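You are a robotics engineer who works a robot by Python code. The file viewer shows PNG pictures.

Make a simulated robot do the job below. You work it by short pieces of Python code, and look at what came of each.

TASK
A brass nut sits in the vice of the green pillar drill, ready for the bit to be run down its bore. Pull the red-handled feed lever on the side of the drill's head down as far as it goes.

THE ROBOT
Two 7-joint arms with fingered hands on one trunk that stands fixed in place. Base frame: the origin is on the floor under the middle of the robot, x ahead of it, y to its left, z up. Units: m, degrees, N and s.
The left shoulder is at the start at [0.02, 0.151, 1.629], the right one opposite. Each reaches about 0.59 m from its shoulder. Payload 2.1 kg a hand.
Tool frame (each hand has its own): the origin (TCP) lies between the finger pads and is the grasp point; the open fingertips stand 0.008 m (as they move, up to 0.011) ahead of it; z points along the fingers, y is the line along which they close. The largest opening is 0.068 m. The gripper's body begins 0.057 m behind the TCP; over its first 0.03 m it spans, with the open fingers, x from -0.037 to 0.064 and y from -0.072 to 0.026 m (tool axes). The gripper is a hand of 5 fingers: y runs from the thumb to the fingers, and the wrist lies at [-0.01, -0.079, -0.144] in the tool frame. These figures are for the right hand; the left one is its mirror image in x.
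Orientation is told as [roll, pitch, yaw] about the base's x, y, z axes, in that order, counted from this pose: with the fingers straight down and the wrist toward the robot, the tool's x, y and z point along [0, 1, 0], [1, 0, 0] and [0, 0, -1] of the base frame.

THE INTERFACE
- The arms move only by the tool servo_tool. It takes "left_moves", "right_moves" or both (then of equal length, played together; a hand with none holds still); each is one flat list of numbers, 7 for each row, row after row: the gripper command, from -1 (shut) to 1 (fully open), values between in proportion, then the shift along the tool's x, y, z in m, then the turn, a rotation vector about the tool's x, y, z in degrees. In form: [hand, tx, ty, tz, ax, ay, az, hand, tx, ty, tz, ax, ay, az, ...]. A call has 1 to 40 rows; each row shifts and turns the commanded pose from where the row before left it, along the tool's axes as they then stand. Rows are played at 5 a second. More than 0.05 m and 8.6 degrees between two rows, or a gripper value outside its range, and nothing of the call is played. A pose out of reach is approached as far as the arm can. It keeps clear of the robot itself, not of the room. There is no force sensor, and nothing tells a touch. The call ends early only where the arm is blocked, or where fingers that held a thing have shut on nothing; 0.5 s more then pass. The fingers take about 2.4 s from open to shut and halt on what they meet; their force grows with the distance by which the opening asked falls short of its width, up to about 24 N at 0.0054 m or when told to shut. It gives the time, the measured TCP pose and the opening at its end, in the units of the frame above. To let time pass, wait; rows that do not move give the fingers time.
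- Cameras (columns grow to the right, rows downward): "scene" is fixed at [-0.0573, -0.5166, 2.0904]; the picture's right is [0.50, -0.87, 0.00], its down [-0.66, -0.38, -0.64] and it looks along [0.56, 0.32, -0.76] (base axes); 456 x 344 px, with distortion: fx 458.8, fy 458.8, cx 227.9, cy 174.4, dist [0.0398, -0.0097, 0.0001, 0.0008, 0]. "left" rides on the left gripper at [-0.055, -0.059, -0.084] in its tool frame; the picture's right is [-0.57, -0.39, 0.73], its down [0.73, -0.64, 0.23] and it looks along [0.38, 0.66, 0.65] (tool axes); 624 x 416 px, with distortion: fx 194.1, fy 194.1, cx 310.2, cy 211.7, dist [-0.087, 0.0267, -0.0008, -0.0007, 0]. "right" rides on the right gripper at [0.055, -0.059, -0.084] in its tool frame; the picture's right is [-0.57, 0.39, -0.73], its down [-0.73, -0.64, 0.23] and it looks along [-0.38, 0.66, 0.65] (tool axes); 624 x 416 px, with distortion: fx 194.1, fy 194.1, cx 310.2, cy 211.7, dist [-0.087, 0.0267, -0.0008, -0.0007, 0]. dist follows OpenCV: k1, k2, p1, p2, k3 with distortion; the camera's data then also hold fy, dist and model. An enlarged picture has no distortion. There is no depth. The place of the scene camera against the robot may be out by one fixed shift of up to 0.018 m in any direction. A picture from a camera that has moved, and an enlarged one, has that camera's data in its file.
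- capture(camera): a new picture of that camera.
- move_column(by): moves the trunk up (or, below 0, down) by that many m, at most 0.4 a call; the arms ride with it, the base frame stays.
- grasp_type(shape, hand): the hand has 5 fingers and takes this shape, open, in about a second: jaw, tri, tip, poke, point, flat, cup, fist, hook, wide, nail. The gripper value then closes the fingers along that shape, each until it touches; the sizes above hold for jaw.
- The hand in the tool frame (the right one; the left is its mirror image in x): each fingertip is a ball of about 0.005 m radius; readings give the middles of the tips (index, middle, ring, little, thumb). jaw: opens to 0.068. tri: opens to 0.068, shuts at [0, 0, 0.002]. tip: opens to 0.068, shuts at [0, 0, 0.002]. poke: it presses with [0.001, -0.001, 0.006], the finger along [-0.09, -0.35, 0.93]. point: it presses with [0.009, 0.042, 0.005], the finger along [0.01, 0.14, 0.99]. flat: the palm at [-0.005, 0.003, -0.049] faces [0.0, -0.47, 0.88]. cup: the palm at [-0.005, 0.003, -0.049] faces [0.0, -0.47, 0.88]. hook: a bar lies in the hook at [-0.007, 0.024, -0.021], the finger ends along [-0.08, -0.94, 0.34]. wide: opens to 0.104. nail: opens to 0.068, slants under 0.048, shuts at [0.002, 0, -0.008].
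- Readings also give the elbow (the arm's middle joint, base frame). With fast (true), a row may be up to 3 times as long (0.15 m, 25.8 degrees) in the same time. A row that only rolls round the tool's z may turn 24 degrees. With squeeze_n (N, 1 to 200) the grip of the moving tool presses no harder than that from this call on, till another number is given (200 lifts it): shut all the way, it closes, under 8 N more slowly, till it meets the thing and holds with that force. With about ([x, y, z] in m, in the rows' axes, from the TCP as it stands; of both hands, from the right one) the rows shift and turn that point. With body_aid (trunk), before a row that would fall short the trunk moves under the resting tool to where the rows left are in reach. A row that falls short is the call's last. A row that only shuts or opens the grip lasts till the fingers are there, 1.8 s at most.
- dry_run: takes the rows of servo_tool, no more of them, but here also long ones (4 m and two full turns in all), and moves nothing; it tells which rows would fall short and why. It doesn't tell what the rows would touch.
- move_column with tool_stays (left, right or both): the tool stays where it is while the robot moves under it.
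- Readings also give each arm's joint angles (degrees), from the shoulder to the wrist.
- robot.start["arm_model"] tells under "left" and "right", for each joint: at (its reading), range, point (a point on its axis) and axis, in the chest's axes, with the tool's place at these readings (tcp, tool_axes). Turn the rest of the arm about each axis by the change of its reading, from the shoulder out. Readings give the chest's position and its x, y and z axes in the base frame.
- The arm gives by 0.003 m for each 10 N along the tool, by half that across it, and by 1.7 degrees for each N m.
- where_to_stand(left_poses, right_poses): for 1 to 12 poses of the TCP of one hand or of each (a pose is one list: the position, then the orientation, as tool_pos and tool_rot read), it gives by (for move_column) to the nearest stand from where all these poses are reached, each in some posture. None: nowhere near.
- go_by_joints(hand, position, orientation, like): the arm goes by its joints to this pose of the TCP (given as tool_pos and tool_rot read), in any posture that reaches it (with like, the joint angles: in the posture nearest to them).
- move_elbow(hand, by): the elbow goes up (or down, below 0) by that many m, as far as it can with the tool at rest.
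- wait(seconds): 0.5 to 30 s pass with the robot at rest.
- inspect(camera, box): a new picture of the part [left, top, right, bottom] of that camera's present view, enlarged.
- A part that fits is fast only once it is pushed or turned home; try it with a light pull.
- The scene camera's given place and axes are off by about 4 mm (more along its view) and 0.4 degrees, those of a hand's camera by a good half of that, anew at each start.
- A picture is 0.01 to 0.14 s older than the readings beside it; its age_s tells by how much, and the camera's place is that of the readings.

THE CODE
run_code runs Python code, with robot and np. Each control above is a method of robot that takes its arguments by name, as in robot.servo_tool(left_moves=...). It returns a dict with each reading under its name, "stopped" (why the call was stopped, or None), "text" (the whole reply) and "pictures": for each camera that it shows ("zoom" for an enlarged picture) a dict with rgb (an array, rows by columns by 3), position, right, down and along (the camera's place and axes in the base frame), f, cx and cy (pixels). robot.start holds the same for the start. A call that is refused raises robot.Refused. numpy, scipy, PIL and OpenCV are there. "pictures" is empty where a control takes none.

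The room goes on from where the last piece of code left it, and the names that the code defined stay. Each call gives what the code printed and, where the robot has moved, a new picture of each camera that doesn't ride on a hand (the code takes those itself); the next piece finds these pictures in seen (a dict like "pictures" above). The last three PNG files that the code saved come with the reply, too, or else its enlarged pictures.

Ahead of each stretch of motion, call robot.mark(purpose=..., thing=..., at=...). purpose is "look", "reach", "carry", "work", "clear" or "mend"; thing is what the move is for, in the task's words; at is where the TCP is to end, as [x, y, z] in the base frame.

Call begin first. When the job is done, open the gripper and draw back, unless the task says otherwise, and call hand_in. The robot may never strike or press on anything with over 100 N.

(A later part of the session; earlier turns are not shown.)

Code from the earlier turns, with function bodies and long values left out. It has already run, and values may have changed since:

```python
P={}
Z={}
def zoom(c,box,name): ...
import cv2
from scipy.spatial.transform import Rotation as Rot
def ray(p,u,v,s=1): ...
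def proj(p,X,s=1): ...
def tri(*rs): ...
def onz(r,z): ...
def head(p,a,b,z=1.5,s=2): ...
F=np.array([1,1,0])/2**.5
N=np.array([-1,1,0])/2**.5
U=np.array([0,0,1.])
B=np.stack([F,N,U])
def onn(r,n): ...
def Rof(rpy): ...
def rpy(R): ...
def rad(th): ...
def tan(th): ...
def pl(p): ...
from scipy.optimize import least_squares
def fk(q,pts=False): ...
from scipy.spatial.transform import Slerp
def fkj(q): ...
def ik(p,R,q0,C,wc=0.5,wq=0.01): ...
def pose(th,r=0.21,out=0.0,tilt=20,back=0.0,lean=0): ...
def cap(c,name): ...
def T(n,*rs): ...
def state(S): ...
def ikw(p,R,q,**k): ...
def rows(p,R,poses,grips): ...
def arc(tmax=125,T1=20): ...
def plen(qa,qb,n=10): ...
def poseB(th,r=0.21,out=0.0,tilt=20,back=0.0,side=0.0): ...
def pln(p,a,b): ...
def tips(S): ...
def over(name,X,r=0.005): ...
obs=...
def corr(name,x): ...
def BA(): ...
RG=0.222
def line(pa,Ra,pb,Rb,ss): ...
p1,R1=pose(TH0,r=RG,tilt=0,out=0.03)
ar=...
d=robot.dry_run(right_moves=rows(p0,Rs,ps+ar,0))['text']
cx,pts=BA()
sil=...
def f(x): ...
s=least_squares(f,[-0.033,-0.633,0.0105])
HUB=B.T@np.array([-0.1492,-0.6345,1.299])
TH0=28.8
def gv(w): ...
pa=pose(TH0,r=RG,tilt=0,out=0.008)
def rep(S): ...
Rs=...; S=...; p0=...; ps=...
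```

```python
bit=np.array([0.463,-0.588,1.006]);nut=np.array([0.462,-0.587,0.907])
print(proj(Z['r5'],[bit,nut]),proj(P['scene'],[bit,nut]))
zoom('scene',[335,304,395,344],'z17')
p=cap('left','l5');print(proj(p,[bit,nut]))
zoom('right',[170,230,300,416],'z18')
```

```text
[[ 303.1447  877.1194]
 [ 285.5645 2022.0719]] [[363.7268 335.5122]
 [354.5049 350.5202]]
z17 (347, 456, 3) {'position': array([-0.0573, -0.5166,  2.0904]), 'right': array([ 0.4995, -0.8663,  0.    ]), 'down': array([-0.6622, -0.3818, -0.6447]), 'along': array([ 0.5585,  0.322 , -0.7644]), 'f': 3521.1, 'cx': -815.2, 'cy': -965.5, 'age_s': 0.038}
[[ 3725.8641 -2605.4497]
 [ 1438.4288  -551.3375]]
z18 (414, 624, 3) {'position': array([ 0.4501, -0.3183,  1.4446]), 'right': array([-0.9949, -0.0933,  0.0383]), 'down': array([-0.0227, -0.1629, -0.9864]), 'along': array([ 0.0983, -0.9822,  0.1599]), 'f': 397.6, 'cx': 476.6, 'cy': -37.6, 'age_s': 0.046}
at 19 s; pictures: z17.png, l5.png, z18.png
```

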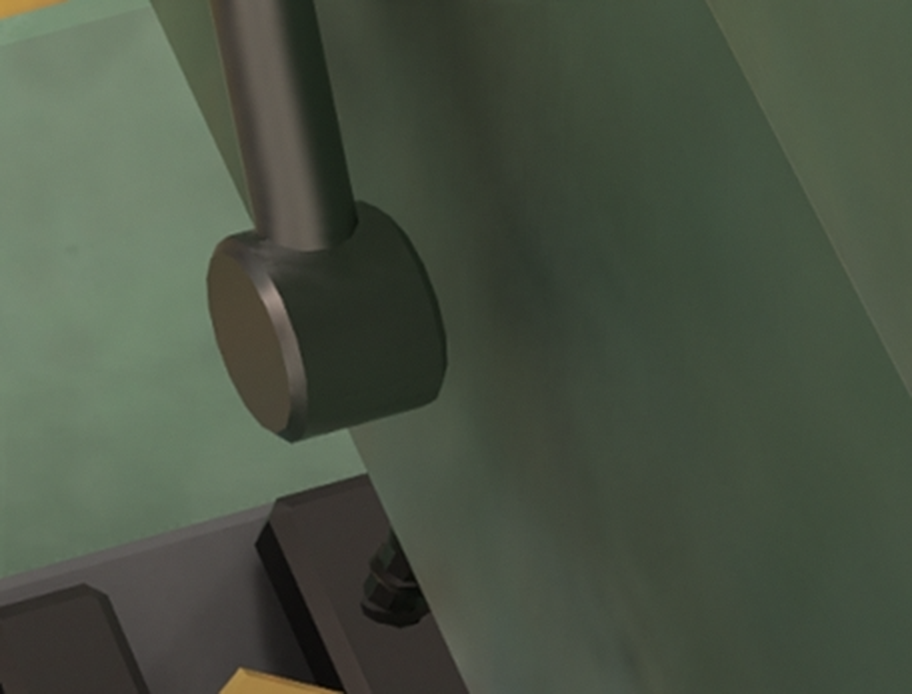

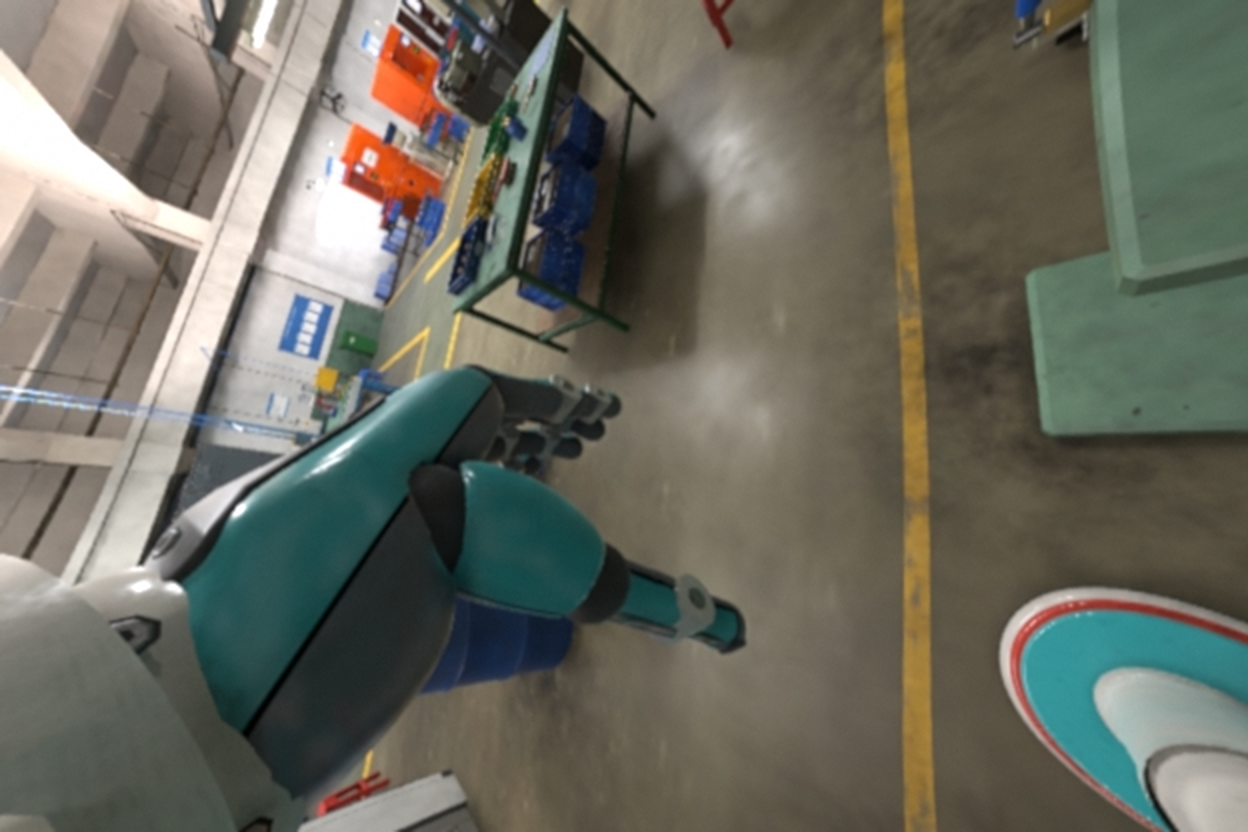

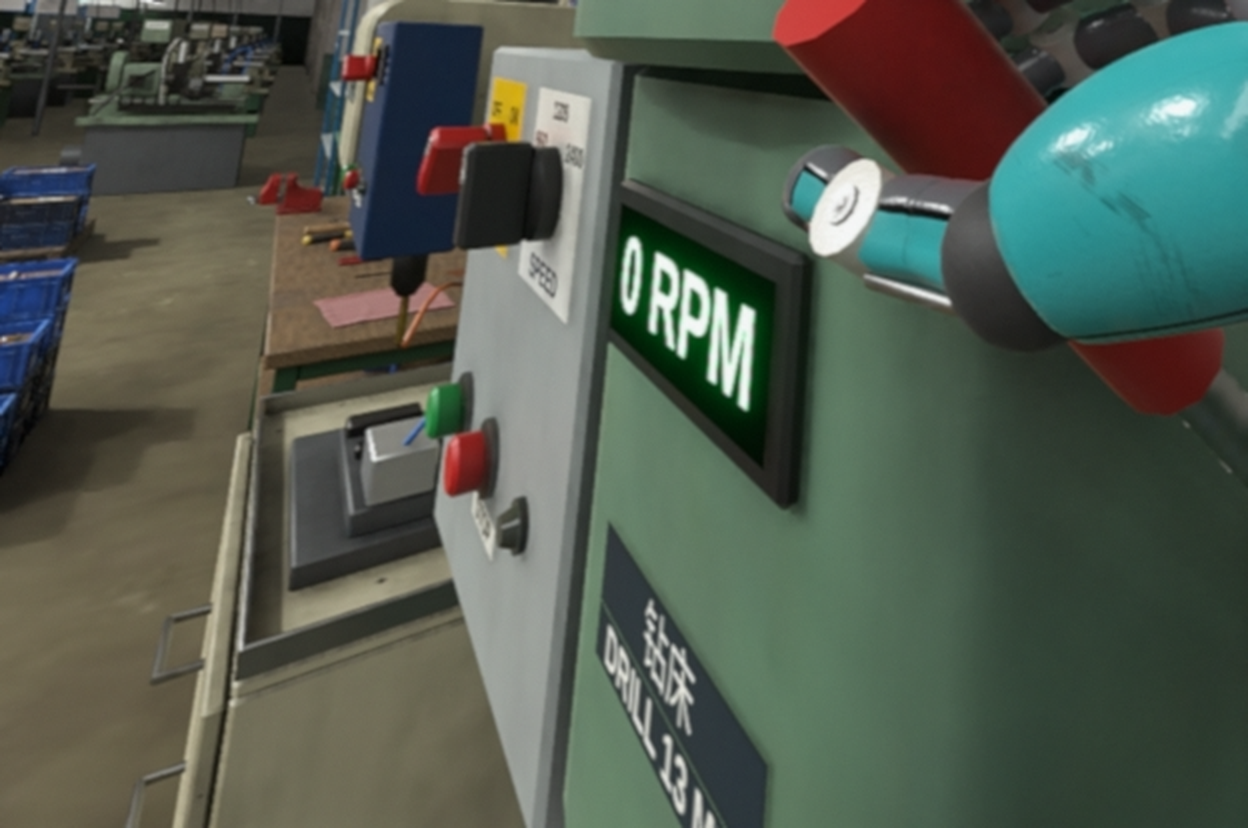

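```python
def onvert(r,xy): return tri(r,(np.array([xy[0],xy[1],0]),U))
nut=pts['nut']
print(onvert(ray(corr('z3',cx),451,339,2),nut),onvert(ray(corr('z7',cx),926,493,2),nut))
print(onvert(ray(corr('z17',cx),396,596,2),nut))
def lever_angle(name=None):
    # fit lever angle from red pixels in an enlarged scene picture
    p=robot.inspect(camera='scene',box=[280,170,390,344])['pictures']['zoom'];Z['_a']=p;pc=corr('_a',cx)
    im=p['rgb'].astype(float);m=(im[...,0]>1.9*im[...,1])&(im[...,0]>1.9*im[...,2])&(im[...,0]>40)
    v,u=np.nonzero(m);X=np.array([B@(onn(ray(pc,a,b),HUB@N)-HUB) for a,b in zip(u,v)])
    r=np.hypot(X[:,0],X[:,2]);th=np.degrees(np.arctan2(X[:,0],X[:,2]));k=(r>0.16)&(r<0.175)
    return (np.percentile(th[k],2)+np.percentile(th[k],98))/2 if k.sum()>5 else None
print(lever_angle())
```

```text
(array([ 0.4612, -0.5863,  1.0166]), [0.0008, 0.0008]) (array([ 0.4619, -0.5858,  1.0125]), [0.0001, 0.0001])
(array([ 0.4615, -0.589 ,  0.9906]), [0.0033, 0.0033])
50.29237553635348
at 19 s; pictures: 095_zoom.png
```

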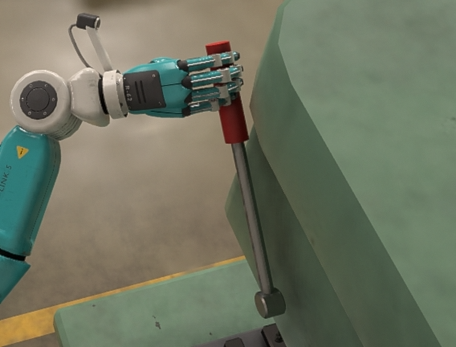

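```python
p0,Rs,*_=state(S)
def P_(t): return pose(t,r=RG,tilt=np.interp(t,[50,70],[11,18]),out=-0.002)
ths=[52.5,56.5,61,65.5,70,74.5,79,83,86.5,89,90]
ps=[P_(t) for t in ths]
print(robot.dry_run(right_moves=rows(p0,Rs,ps+[P_(t) for t in range(100,151,10)],gv(.021)))['text'])
robot.mark(purpose='work',thing='red-handled feed lever',at=[float(x) for x in ps[-1][0]])
S=robot.servo_tool(right_moves=rows(p0,Rs,ps,gv(.021)));rep(S)
print(lever_angle())
p=cap('right','r6');zoom('scene',[270,165,400,344],'z19');zoom('scene',[335,304,395,344],'z20');print(proj(p,[bit,nut]))
```

```text
every row is in reach
right fingertips at the last pose, as now bent (base frame): [[0.437, -0.472, 1.109], [0.433, -0.476, 1.119], [0.428, -0.478, 1.13], [0.422, -0.474, 1.14], [0.41, -0.484, 1.098]]
t 21.6 stopped None th 90.08 r 0.2222 out -0.0008 xang 89.91 w 0.0214 [ 64.7  49.6 -59.1  65.5 -41.2 -57.3 100.6]
   [[0.0045, 0.0161, 0.002], [-0.0069, 0.0154, 0.0029], [-0.0188, 0.0164, 0.0002], [-0.028, 0.017, -0.008], [0.0001, -0.0164, 0.0016]]
   right joints allow a turn about the tool's z of: [60.0, -80.0]
89.86946664254498
z19 (347, 456, 3) {'position': array([-0.0573, -0.5166,  2.0904]), 'right': array([ 0.4995, -0.8663,  0.    ]), 'down': array([-0.6622, -0.3818, -0.6447]), 'along': array([ 0.5585,  0.322 , -0.7644]), 'f': 893.9, 'cx': 20.6, 'cy': 18.2, 'age_s': 0.032}
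z20 (347, 456, 3) {'position': array([-0.0573, -0.5166,  2.0904]), 'right': array([ 0.4995, -0.8663,  0.    ]), 'down': array([-0.6622, -0.3818, -0.6447]), 'along': array([ 0.5585,  0.322 , -0.7644]), 'f': 3521.1, 'cx': -815.2, 'cy': -965.5, 'age_s': 0.032}
[[  -71.1987  1083.3518]
 [-6098.1593 12879.5789]]
at 22 s; pictures: scene, r6.png, z19.png, z20.png
```

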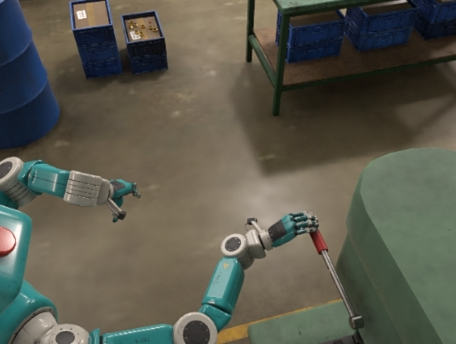

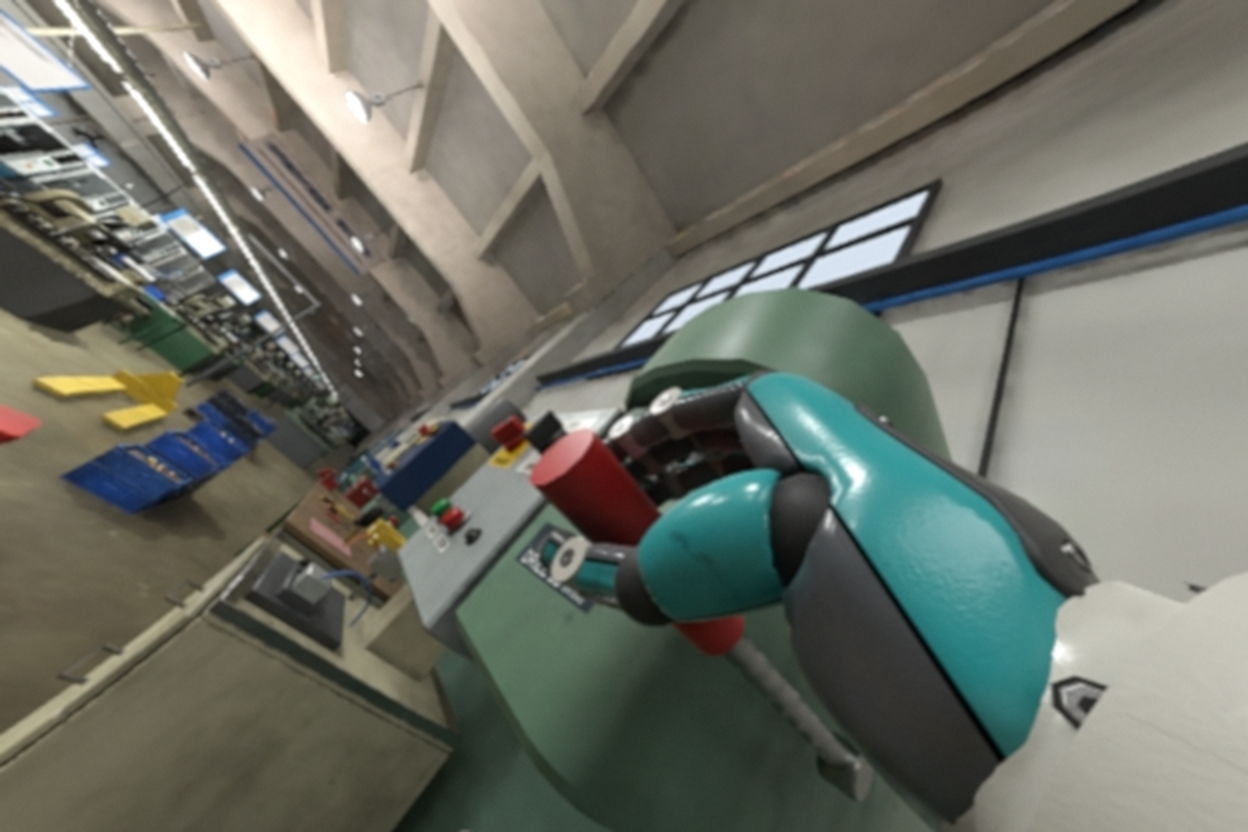

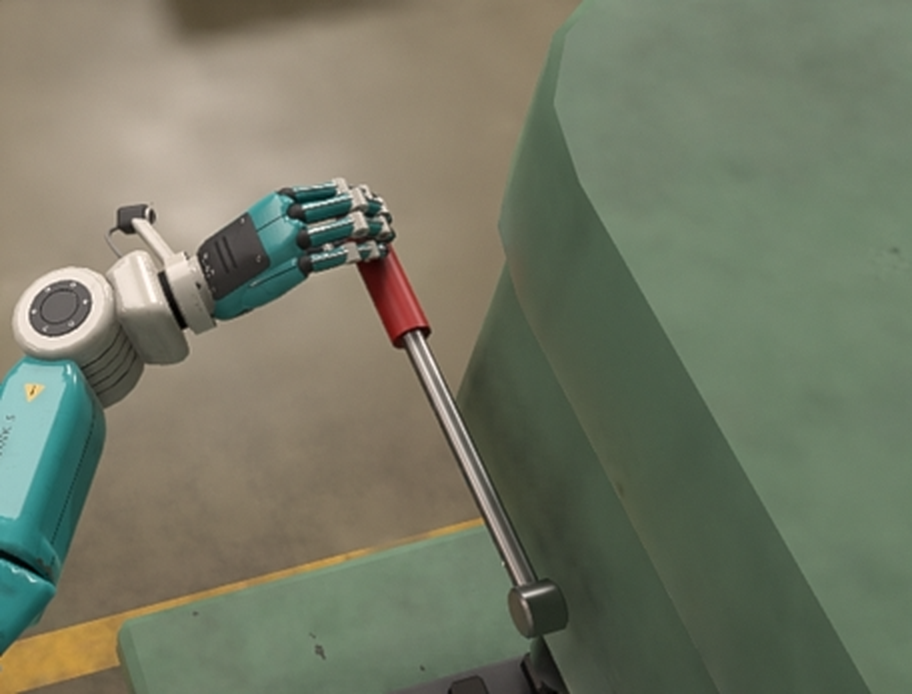

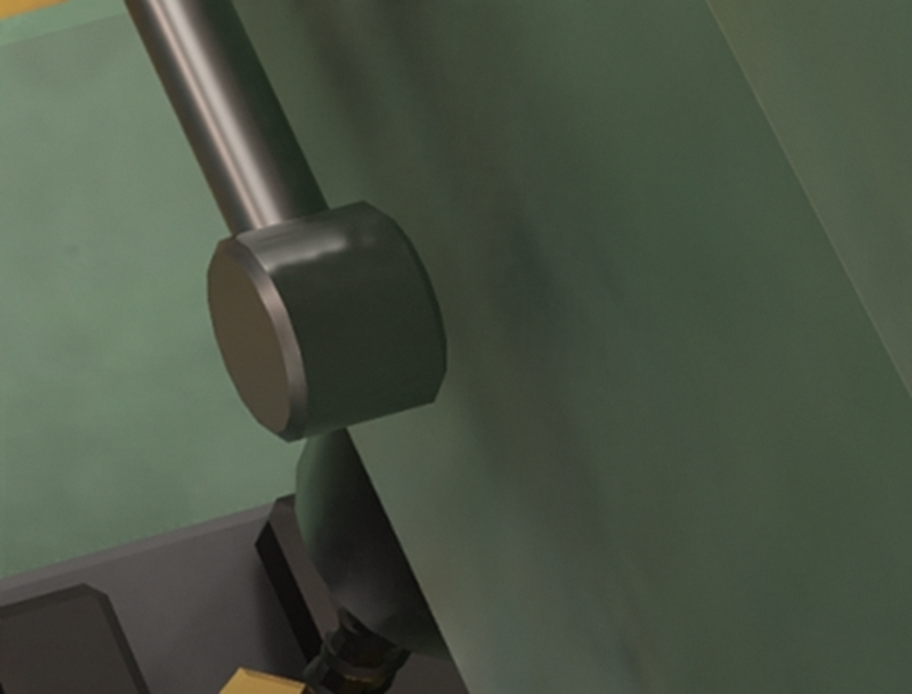

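```python
for uv in [(336,690),(325,710)]:print(onvert(ray(corr('z20',cx),*uv,2),nut))
zoom('scene',[345,322,375,344],'z21')
```

```text
(array([ 0.4615, -0.5887,  0.9484]), [0.003, 0.003])
(array([ 0.4615, -0.5887,  0.9395]), [0.003, 0.003])
z21 (347, 456, 3) {'position': array([-0.0573, -0.5166,  2.0904]), 'right': array([ 0.4995, -0.8663,  0.    ]), 'down': array([-0.6622, -0.3818, -0.6447]), 'along': array([ 0.5585,  0.322 , -0.7644]), 'f': 7032.6, 'cx': -1779.7, 'cy': -2238.0, 'age_s': 0.032}
at 22 s; pictures: z21.png
```

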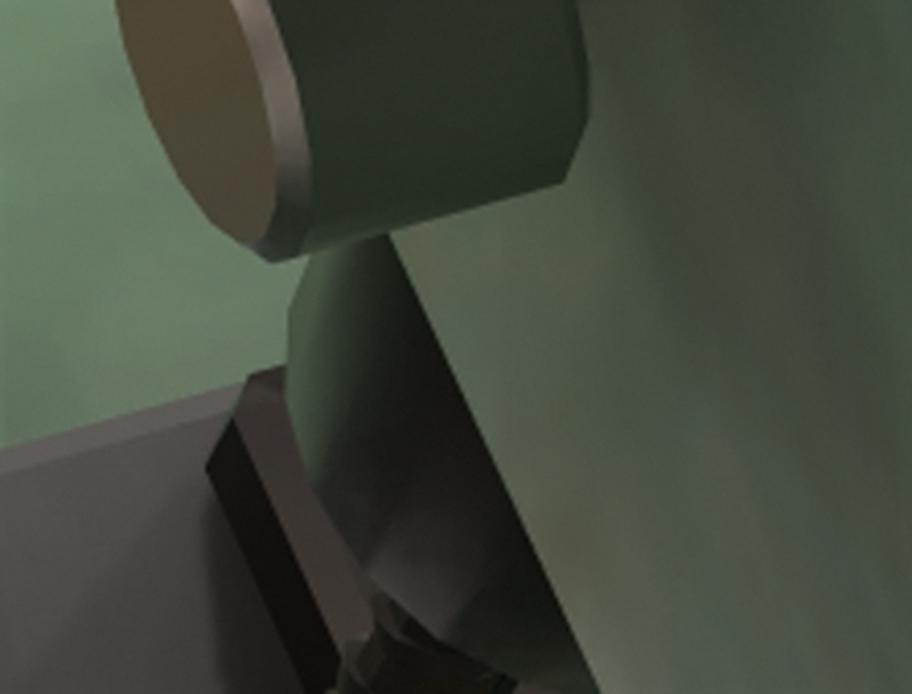

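```python
p0,Rs,*_=state(S)
robot.mark(purpose='work',thing='red-handled feed lever',at=[float(x) for x in P_(125)[0]])
cur=90
for ths in [[92.5,96.5,100.5,104.5,108,111,113],[115,117],[119,121],[123,125],[127,129],[131,133]]:
    p0,Rs,*_=state(S)
    S=robot.servo_tool(right_moves=rows(p0,Rs,[P_(t) for t in ths],gv(.021)));rep(S);cur=ths[-1]
    la=lever_angle();print('  cmd',cur,'lever',la)
    d=B@(state(S)[0]-HUB);tha=np.degrees(np.arctan2(d[0],d[2]))
    if S['stopped'] or la is None or cur-la>1.3 or cur-tha>0.7 or S['right_gripper_width']>0.0235: break
p=cap('right','r7');zoom('scene',[250,190,400,344],'z22');zoom('scene',[335,304,395,344],'z23')
```

```text
t 23.6 stopped None th 111.86 r 0.2216 out -0.0006 xang 113.29 w 0.0272 [ 58.8  50.5 -70.   57.3 -51.1 -53.4 101.8]
   [[0.0036, 0.0224, 0.0024], [-0.0078, 0.0223, 0.0041], [-0.0197, 0.0228, 0.0014], [-0.0284, 0.02, -0.0085], [0.0001, -0.0164, 0.0016]]
   right joints allow a turn about the tool's z of: [40.0, -80.0]
  cmd 113 lever 108.34122515341994
z22 (347, 456, 3) {'position': array([-0.0573, -0.5166,  2.0904]), 'right': array([ 0.4995, -0.8663,  0.    ]), 'down': array([-0.6622, -0.3818, -0.6447]), 'along': array([ 0.5585,  0.322 , -0.7644]), 'f': 1038.8, 'cx': 9.5, 'cy': -35.3, 'age_s': 0.024}
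z23 (347, 456, 3) {'position': array([-0.0573, -0.5166,  2.0904]), 'right': array([ 0.4995, -0.8663,  0.    ]), 'down': array([-0.6622, -0.3818, -0.6447]), 'along': array([ 0.5585,  0.322 , -0.7644]), 'f': 3521.1, 'cx': -815.2, 'cy': -965.5, 'age_s': 0.024}
at 24 s; pictures: scene, r7.png, z22.png, z23.png
```

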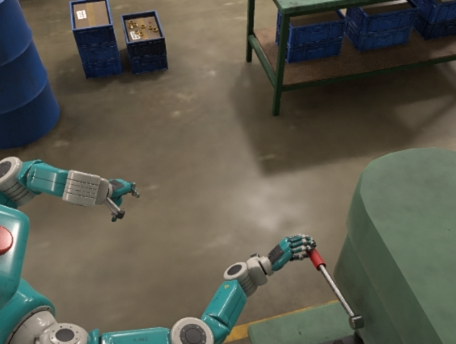

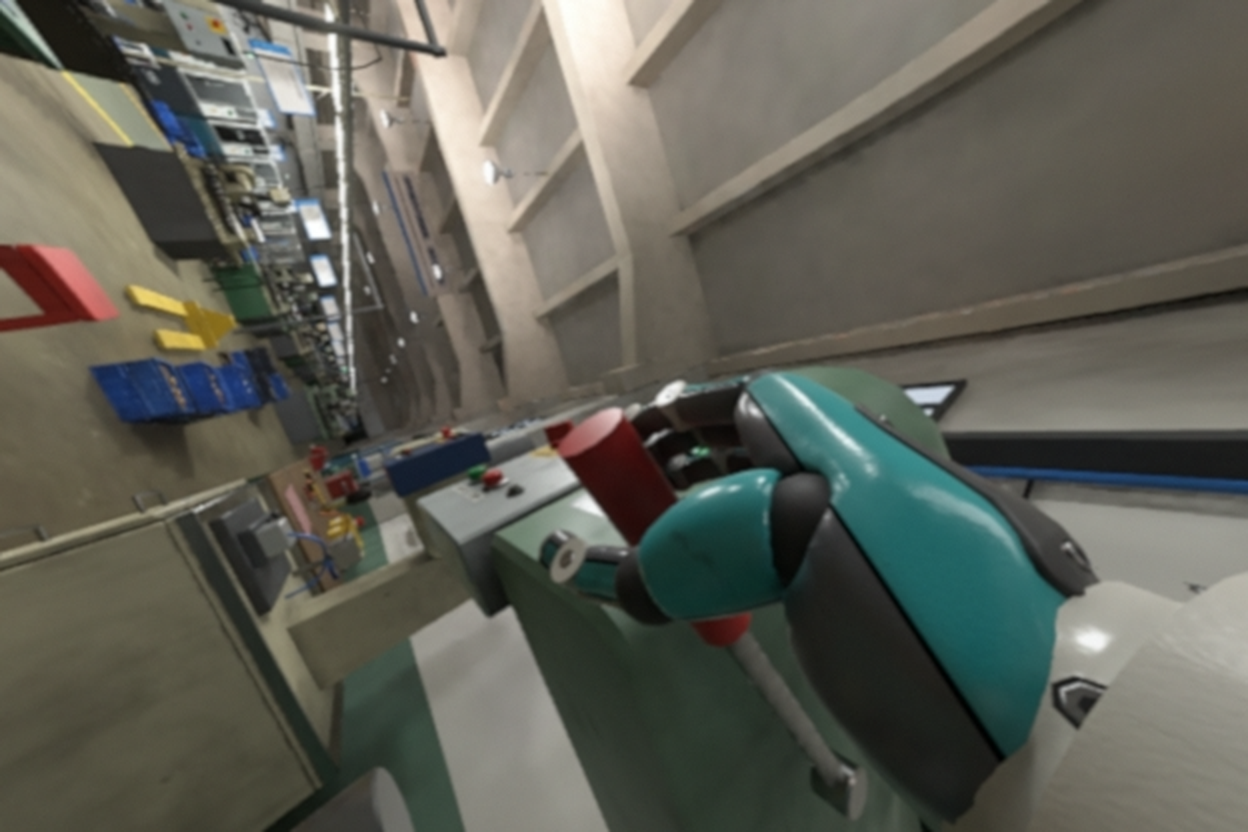

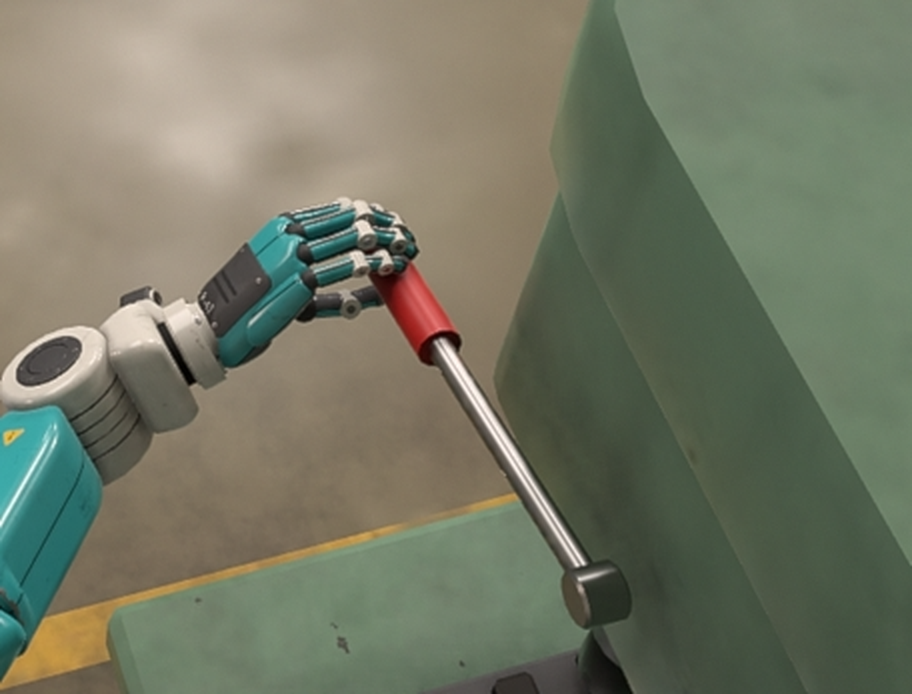

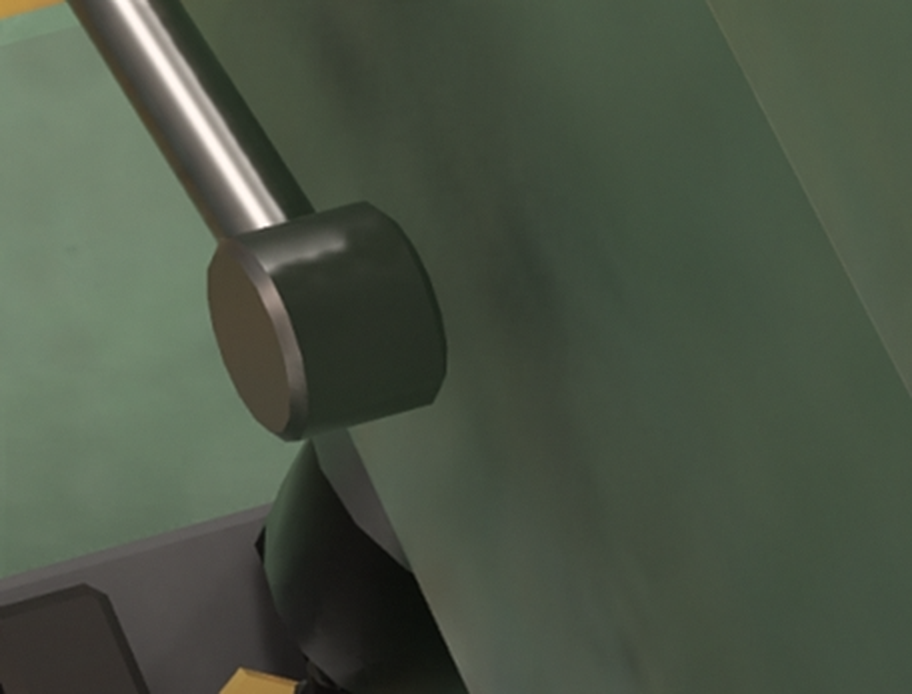

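```python
def ang(nm,u,v):
    d=B@(onn(ray(corr(nm,cx),u,v,2),HUB@N)-HUB);return round(np.degrees(np.arctan2(d[0],d[2])),2),round(np.hypot(d[0],d[2]),4)
print('hand cam tip',ang('r5',564,453),ang('r6',562,459),ang('r7',590,432))
print('scene rod',ang('z1',464,310),ang('z16',476,305),ang('z19',417,342),ang('z22',447,350))
for nm,uv in [('z3',(484,337)),('z20',(374,632)),('z23',(343,682))]: print(nm,onvert(ray(corr(nm,cx),*uv,2),nut))
a=Z['z23']['rgb'].astype(float)
zoom('scene',[335,304,395,344],'z24');print(np.abs(cv2.blur(a,(3,3))-cv2.blur(Z['z24']['rgb'].astype(float),(3,3))).max(),lever_angle())
zoom('scene',[295,235,345,290],'z25')
```

```text
hand cam tip (np.float64(50.17), np.float64(0.2416)) (np.float64(89.86), np.float64(0.2392)) (np.float64(108.41), np.float64(0.2397))
scene rod (np.float64(28.26), np.float64(0.1407)) (np.float64(49.89), np.float64(0.1445)) (np.float64(88.1), np.float64(0.1444)) (np.float64(106.29), np.float64(0.1419))
z3 (array([ 0.4614, -0.5861,  1.0754]), [0.0006, 0.0006])
z20 (array([ 0.4615, -0.5889,  0.9749]), [0.0032, 0.0032])
z23 (array([ 0.4615, -0.5888,  0.9525]), [0.0031, 0.0031])
z24 (347, 456, 3) {'position': array([-0.0573, -0.5166,  2.0904]), 'right': array([ 0.4995, -0.8663,  0.    ]), 'down': array([-0.6622, -0.3818, -0.6447]), 'along': array([ 0.5585,  0.322 , -0.7644]), 'f': 3521.1, 'cx': -815.2, 'cy': -965.5, 'age_s': 0.024}
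2.444444444444443 108.4411788800124
z25 (347, 456, 3) {'position': array([-0.0573, -0.5166,  2.0904]), 'right': array([ 0.4995, -0.8663,  0.    ]), 'down': array([-0.6622, -0.3818, -0.6447]), 'along': array([ 0.5585,  0.322 , -0.7644]), 'f': 2901.8, 'cx': -352.3, 'cy': -382.0, 'age_s': 0.024}
at 24 s; pictures: z24.png, z25.png
```

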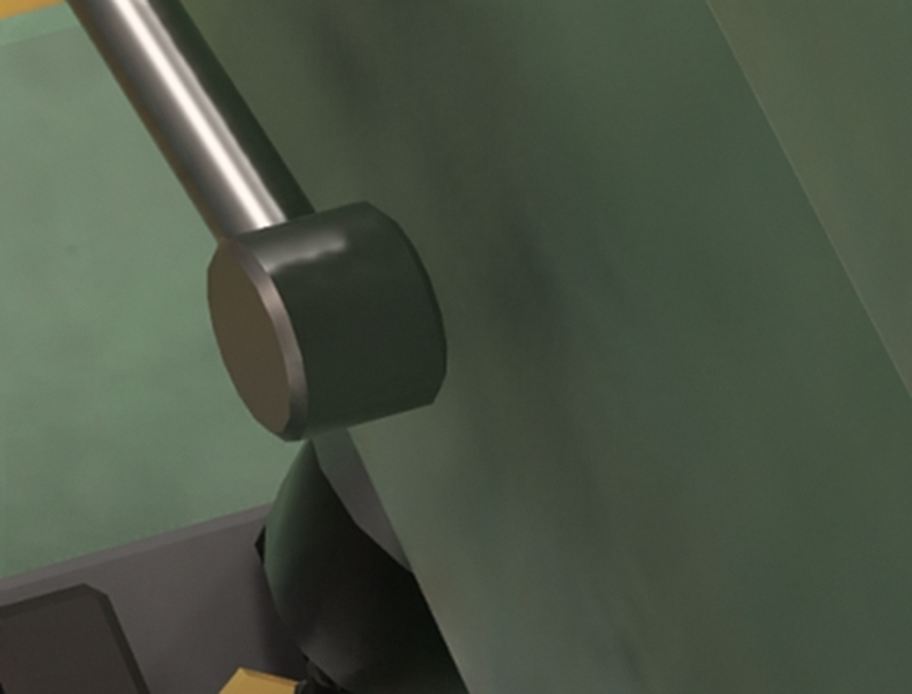

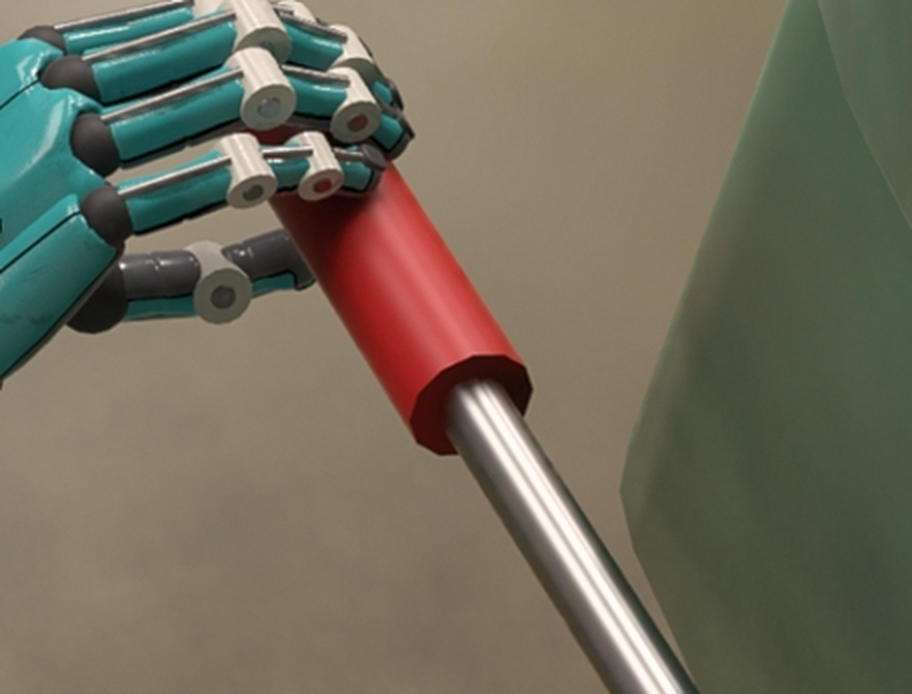

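```python
p0,Rs,*_=state(S)
pe=pose(109.5,r=RG,tilt=18,out=-0.002,back=0.12)
robot.mark(purpose='clear',thing='red-handled feed lever',at=[float(x) for x in pe[0]])
ps=[P_(t) for t in [111.6,111.1,110.5,110,109.6,109.4]]
S=robot.servo_tool(right_moves=rows(p0,Rs,ps,1));rep(S)
print(lever_angle());p=cap('right','r8')
```

```text
t 25.5 stopped None th 111.03 r 0.2240 out -0.0014 xang 109.21 w 0.0649 [ 59.1  49.6 -68.3  57.6 -49.2 -54.2 102.1]
   [[0.0037, 0.0406, 0.0008], [-0.0067, 0.0389, 0.0017], [-0.0183, 0.0394, 0.0], [-0.028, 0.0369, -0.0124], [0.0, -0.039, 0.0007]]
   right joints allow a turn about the tool's z of: [40.0, -80.0]
104.72979759112653
at 26 s; pictures: scene, r8.png
```

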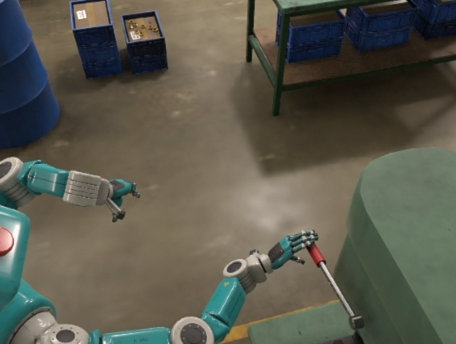

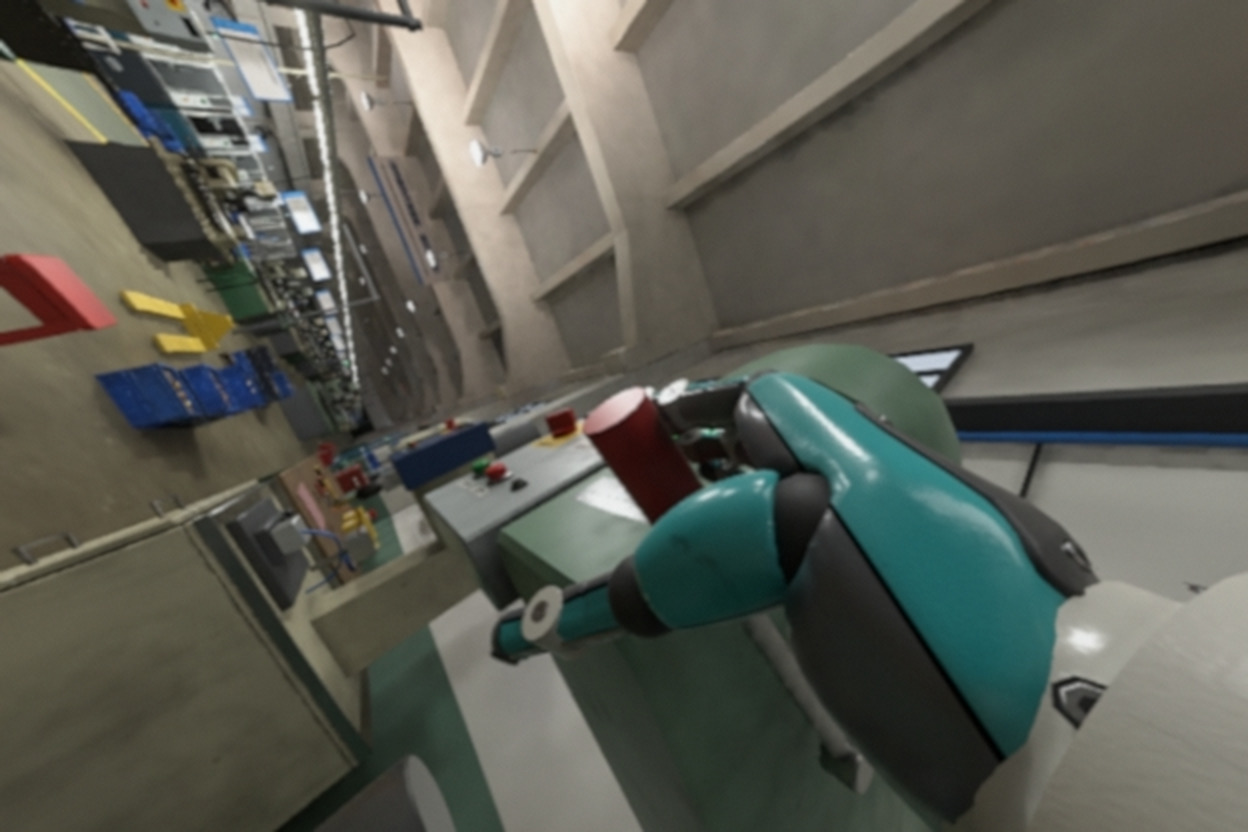

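```python
r=robot.capture(camera='scene');print(r['text'])
print(lever_angle())
zoom('right',[275,175,385,270],'z26');zoom('scene',[280,222,335,275],'z27');zoom('scene',[335,304,395,344],'z28')
```

```text
taken
104.86918240851571
z26 (414, 624, 3) {'position': array([ 0.4539, -0.3071,  1.1748]), 'right': array([-0.6384,  0.1628,  0.7522]), 'down': array([-0.6404, -0.6547, -0.4017]), 'along': array([ 0.427 , -0.7382,  0.5223]), 'f': 829.8, 'cx': 224.3, 'cy': 159.1, 'age_s': 0.021}
z27 (347, 456, 3) {'position': array([-0.0573, -0.5166,  2.0904]), 'right': array([ 0.4995, -0.8663,  0.    ]), 'down': array([-0.6622, -0.3818, -0.6447]), 'along': array([ 0.5585,  0.322 , -0.7644]), 'f': 3007.7, 'cx': -292.3, 'cy': -311.1, 'age_s': 0.047}
z28 (347, 456, 3) {'position': array([-0.0573, -0.5166,  2.0904]), 'right': array([ 0.4995, -0.8663,  0.    ]), 'down': array([-0.6622, -0.3818, -0.6447]), 'along': array([ 0.5585,  0.322 , -0.7644]), 'f': 3521.1, 'cx': -815.2, 'cy': -965.5, 'age_s': 0.047}
at 26 s; pictures: z26.png, z27.png, z28.png
```

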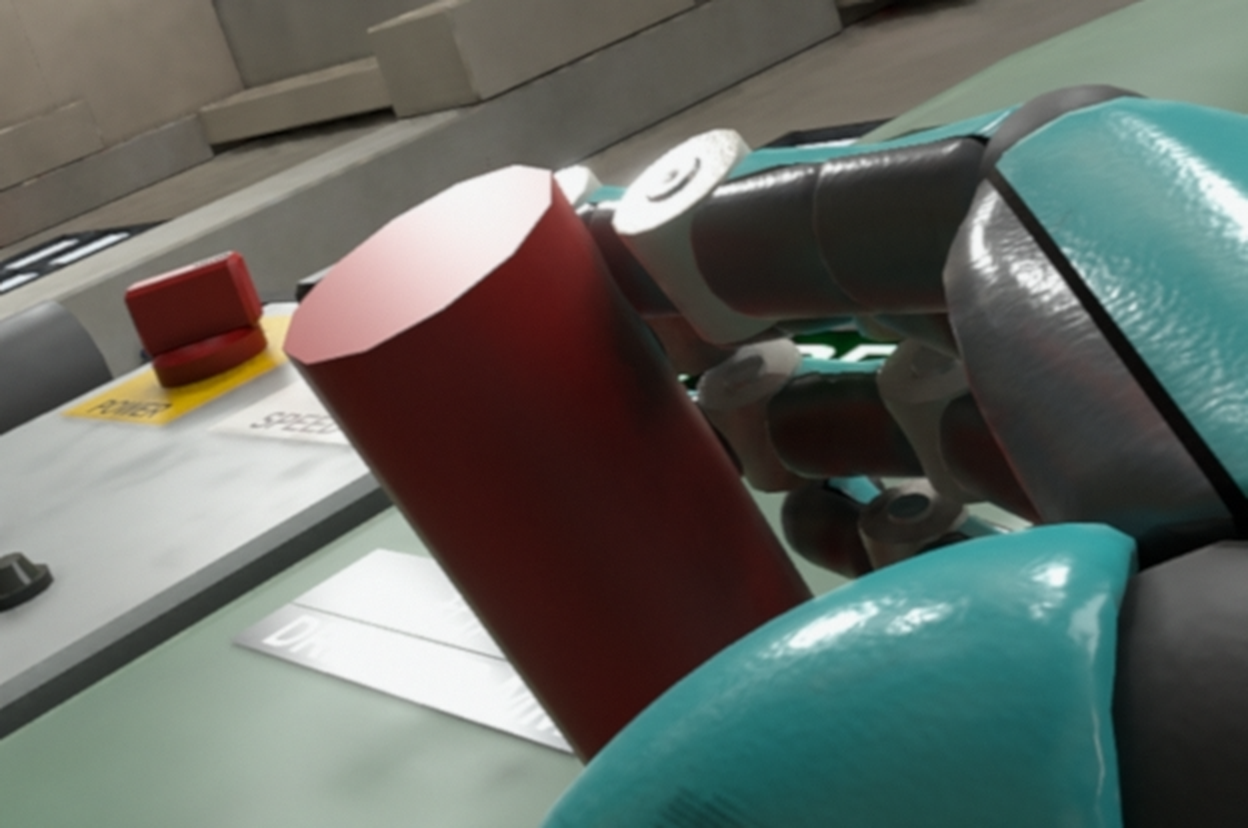

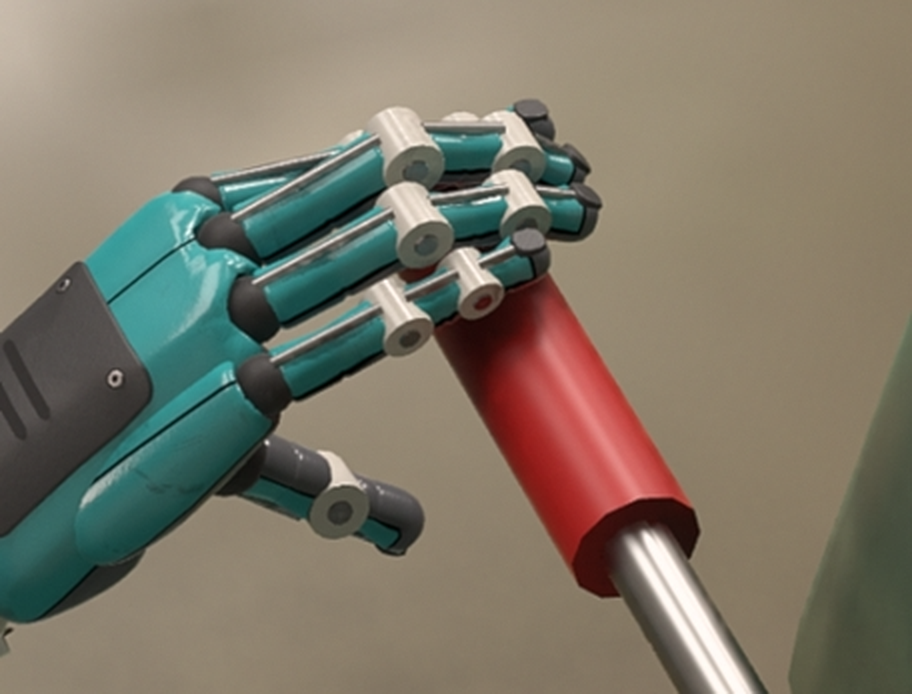

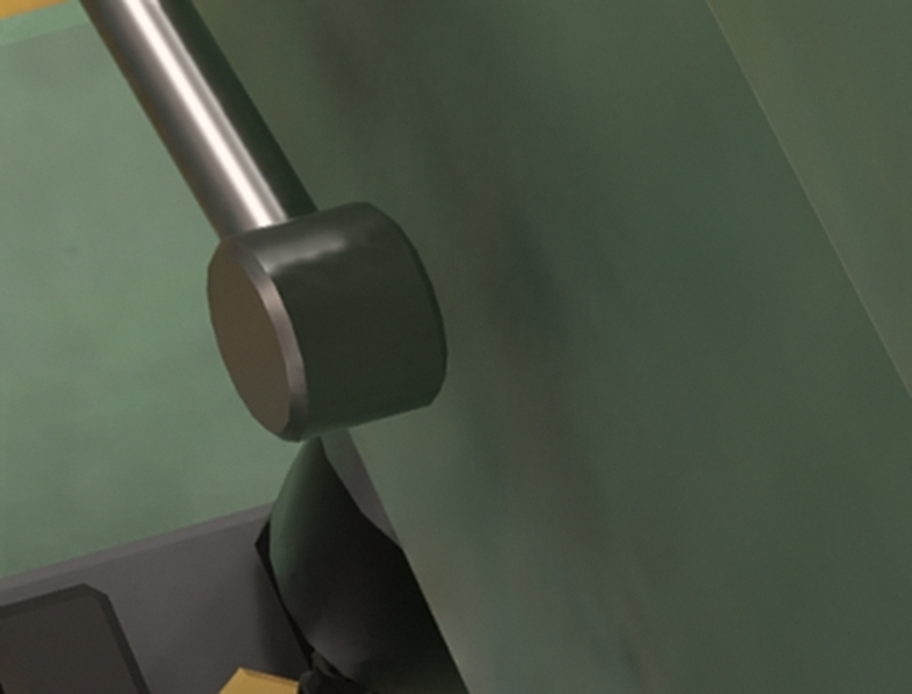

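```python
def arcrows(t0,ths,g): return rows(*P_(t0),[P_(t) for t in ths],g)
robot.mark(purpose='work',thing='red-handled feed lever',at=[float(x) for x in P_(117.5)[0]])
S=robot.servo_tool(right_moves=arcrows(111,[113,115,116.5,117.5],1));rep(S)
print(lever_angle())
S=robot.wait(seconds=1.5);rep(S);print(lever_angle())
zoom('scene',[335,304,395,344],'z29');print(np.abs(cv2.blur(a,(3,3))-cv2.blur(Z['z29']['rgb'].astype(float),(3,3))).max())
p=cap('right','r9')
```

```text
t 26.8 stopped None th 115.77 r 0.2240 out -0.0017 xang 115.34 w 0.0649 [ 57.4  49.1 -70.4  53.6 -53.4 -52.5 103.8]
   [[0.0033, 0.0457, -0.0021], [-0.0067, 0.0389, 0.0017], [-0.0183, 0.0394, 0.0], [-0.027, 0.0379, -0.0124], [0.0, -0.039, 0.0007]]
   right joints allow a turn about the tool's z of: [30.0, -80.0]
108.4848345450946
t 28.3 stopped None th 116.32 r 0.2312 out -0.0019 xang 115.97 w 0.0644 [ 56.9  49.3 -70.6  54.1 -53.4 -52.7 103.5]
   [[0.0105, 0.0266, 0.0049], [-0.0074, 0.0398, 0.0012], [-0.0193, 0.0422, -0.0009], [-0.029, 0.0406, -0.0144], [0.0, -0.039, 0.0007]]
108.35508427943283
z29 (347, 456, 3) {'position': array([-0.0573, -0.5166,  2.0904]), 'right': array([ 0.4995, -0.8663,  0.    ]), 'down': array([-0.6622, -0.3818, -0.6447]), 'along': array([ 0.5585,  0.322 , -0.7644]), 'f': 3521.1, 'cx': -815.2, 'cy': -965.5, 'age_s': 0.025}
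5.444444444444457
at 28 s; pictures: scene, z29.png, r9.png
```

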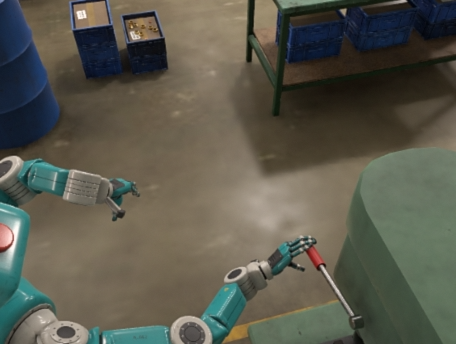

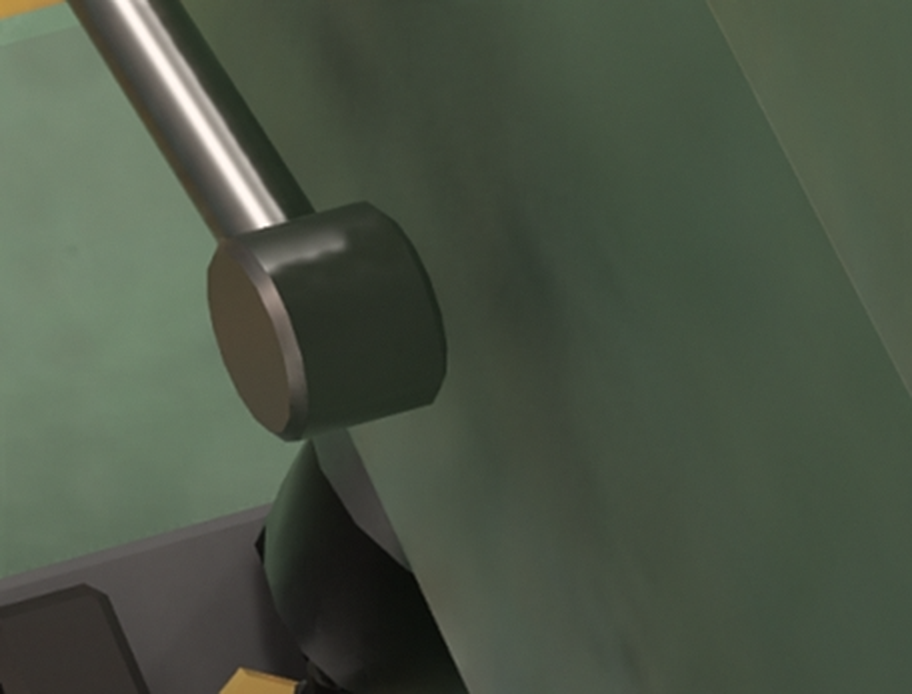

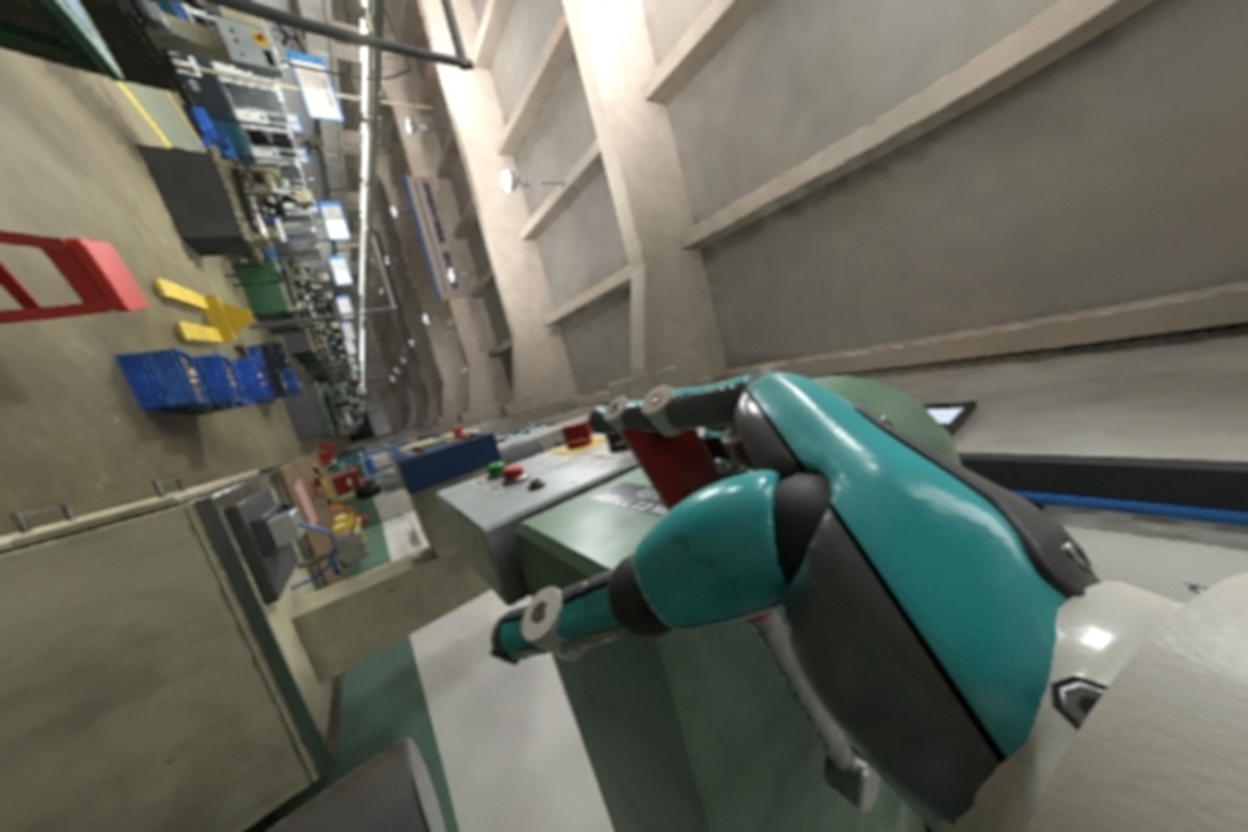

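```python
print(S['text'])
zoom('right',[275,175,385,270],'z30');zoom('scene',[280,225,335,278],'z31')
print(Z['r9']['position'],Z['z30']['position'])
```

```text
clock: 28.3
left_tool_pos: [0.3478, -0.0253, 1.2882]
left_tool_rot: [0.0, 0.2, 0.2]
left_gripper_width: 0.0678
left_shape: jaw
left_fingertips: [[-0.0043, 0.0382, 0.0017], [0.0072, 0.0393, 0.0031], [0.0179, 0.0389, -0.0002], [0.0278, 0.037, -0.0125], [0.0, -0.0392, 0.0014]]
left_joint angles: [97.3, 11.0, -69.6, 99.9, 61.1, -107.0, 78.9]
left_elbow: [0.2377, 0.168, 1.3609]
right_tool_pos: [0.491, -0.409, 1.1965]
right_tool_rot: [-57.2, -58.6, 8.3]
right_gripper_width: 0.0644
right_shape: jaw
right_fingertips: [[0.0105, 0.0266, 0.0049], [-0.0074, 0.0398, 0.0012], [-0.0193, 0.0422, -0.0009], [-0.029, 0.0406, -0.0144], [0.0, -0.039, 0.0007]]
right_joint angles: [56.9, 49.3, -70.6, 54.1, -53.4, -52.7, 103.5]
right_elbow: [0.1656, -0.3016, 1.2468]
trunk travel left (down, up): [-0.568, 0.336]
chest position: [0.0132, 0.0036, 1.3282]
chest axes: [[0.9997, 0.0006, -0.0252], [-0.0007, 1.0, -0.0024], [0.0252, 0.0025, 0.9997]]
z30 (414, 624, 3) {'position': array([ 0.4468, -0.3138,  1.1459]), 'right': array([-0.5784,  0.2248,  0.7842]), 'down': array([-0.6607, -0.6931, -0.2887]), 'along': array([ 0.4786, -0.685 ,  0.5493]), 'f': 829.8, 'cx': 224.3, 'cy': 159.1, 'age_s': 0.032}
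z31 (347, 456, 3) {'position': array([-0.0573, -0.5166,  2.0904]), 'right': array([ 0.4995, -0.8663,  0.    ]), 'down': array([-0.6622, -0.3818, -0.6447]), 'along': array([ 0.5585,  0.322 , -0.7644]), 'f': 3007.7, 'cx': -292.3, 'cy': -330.5, 'age_s': 0.025}
[ 0.4468 -0.3138  1.1459] [ 0.4468 -0.3138  1.1459]
at 28 s; pictures: z30.png, z31.png
```

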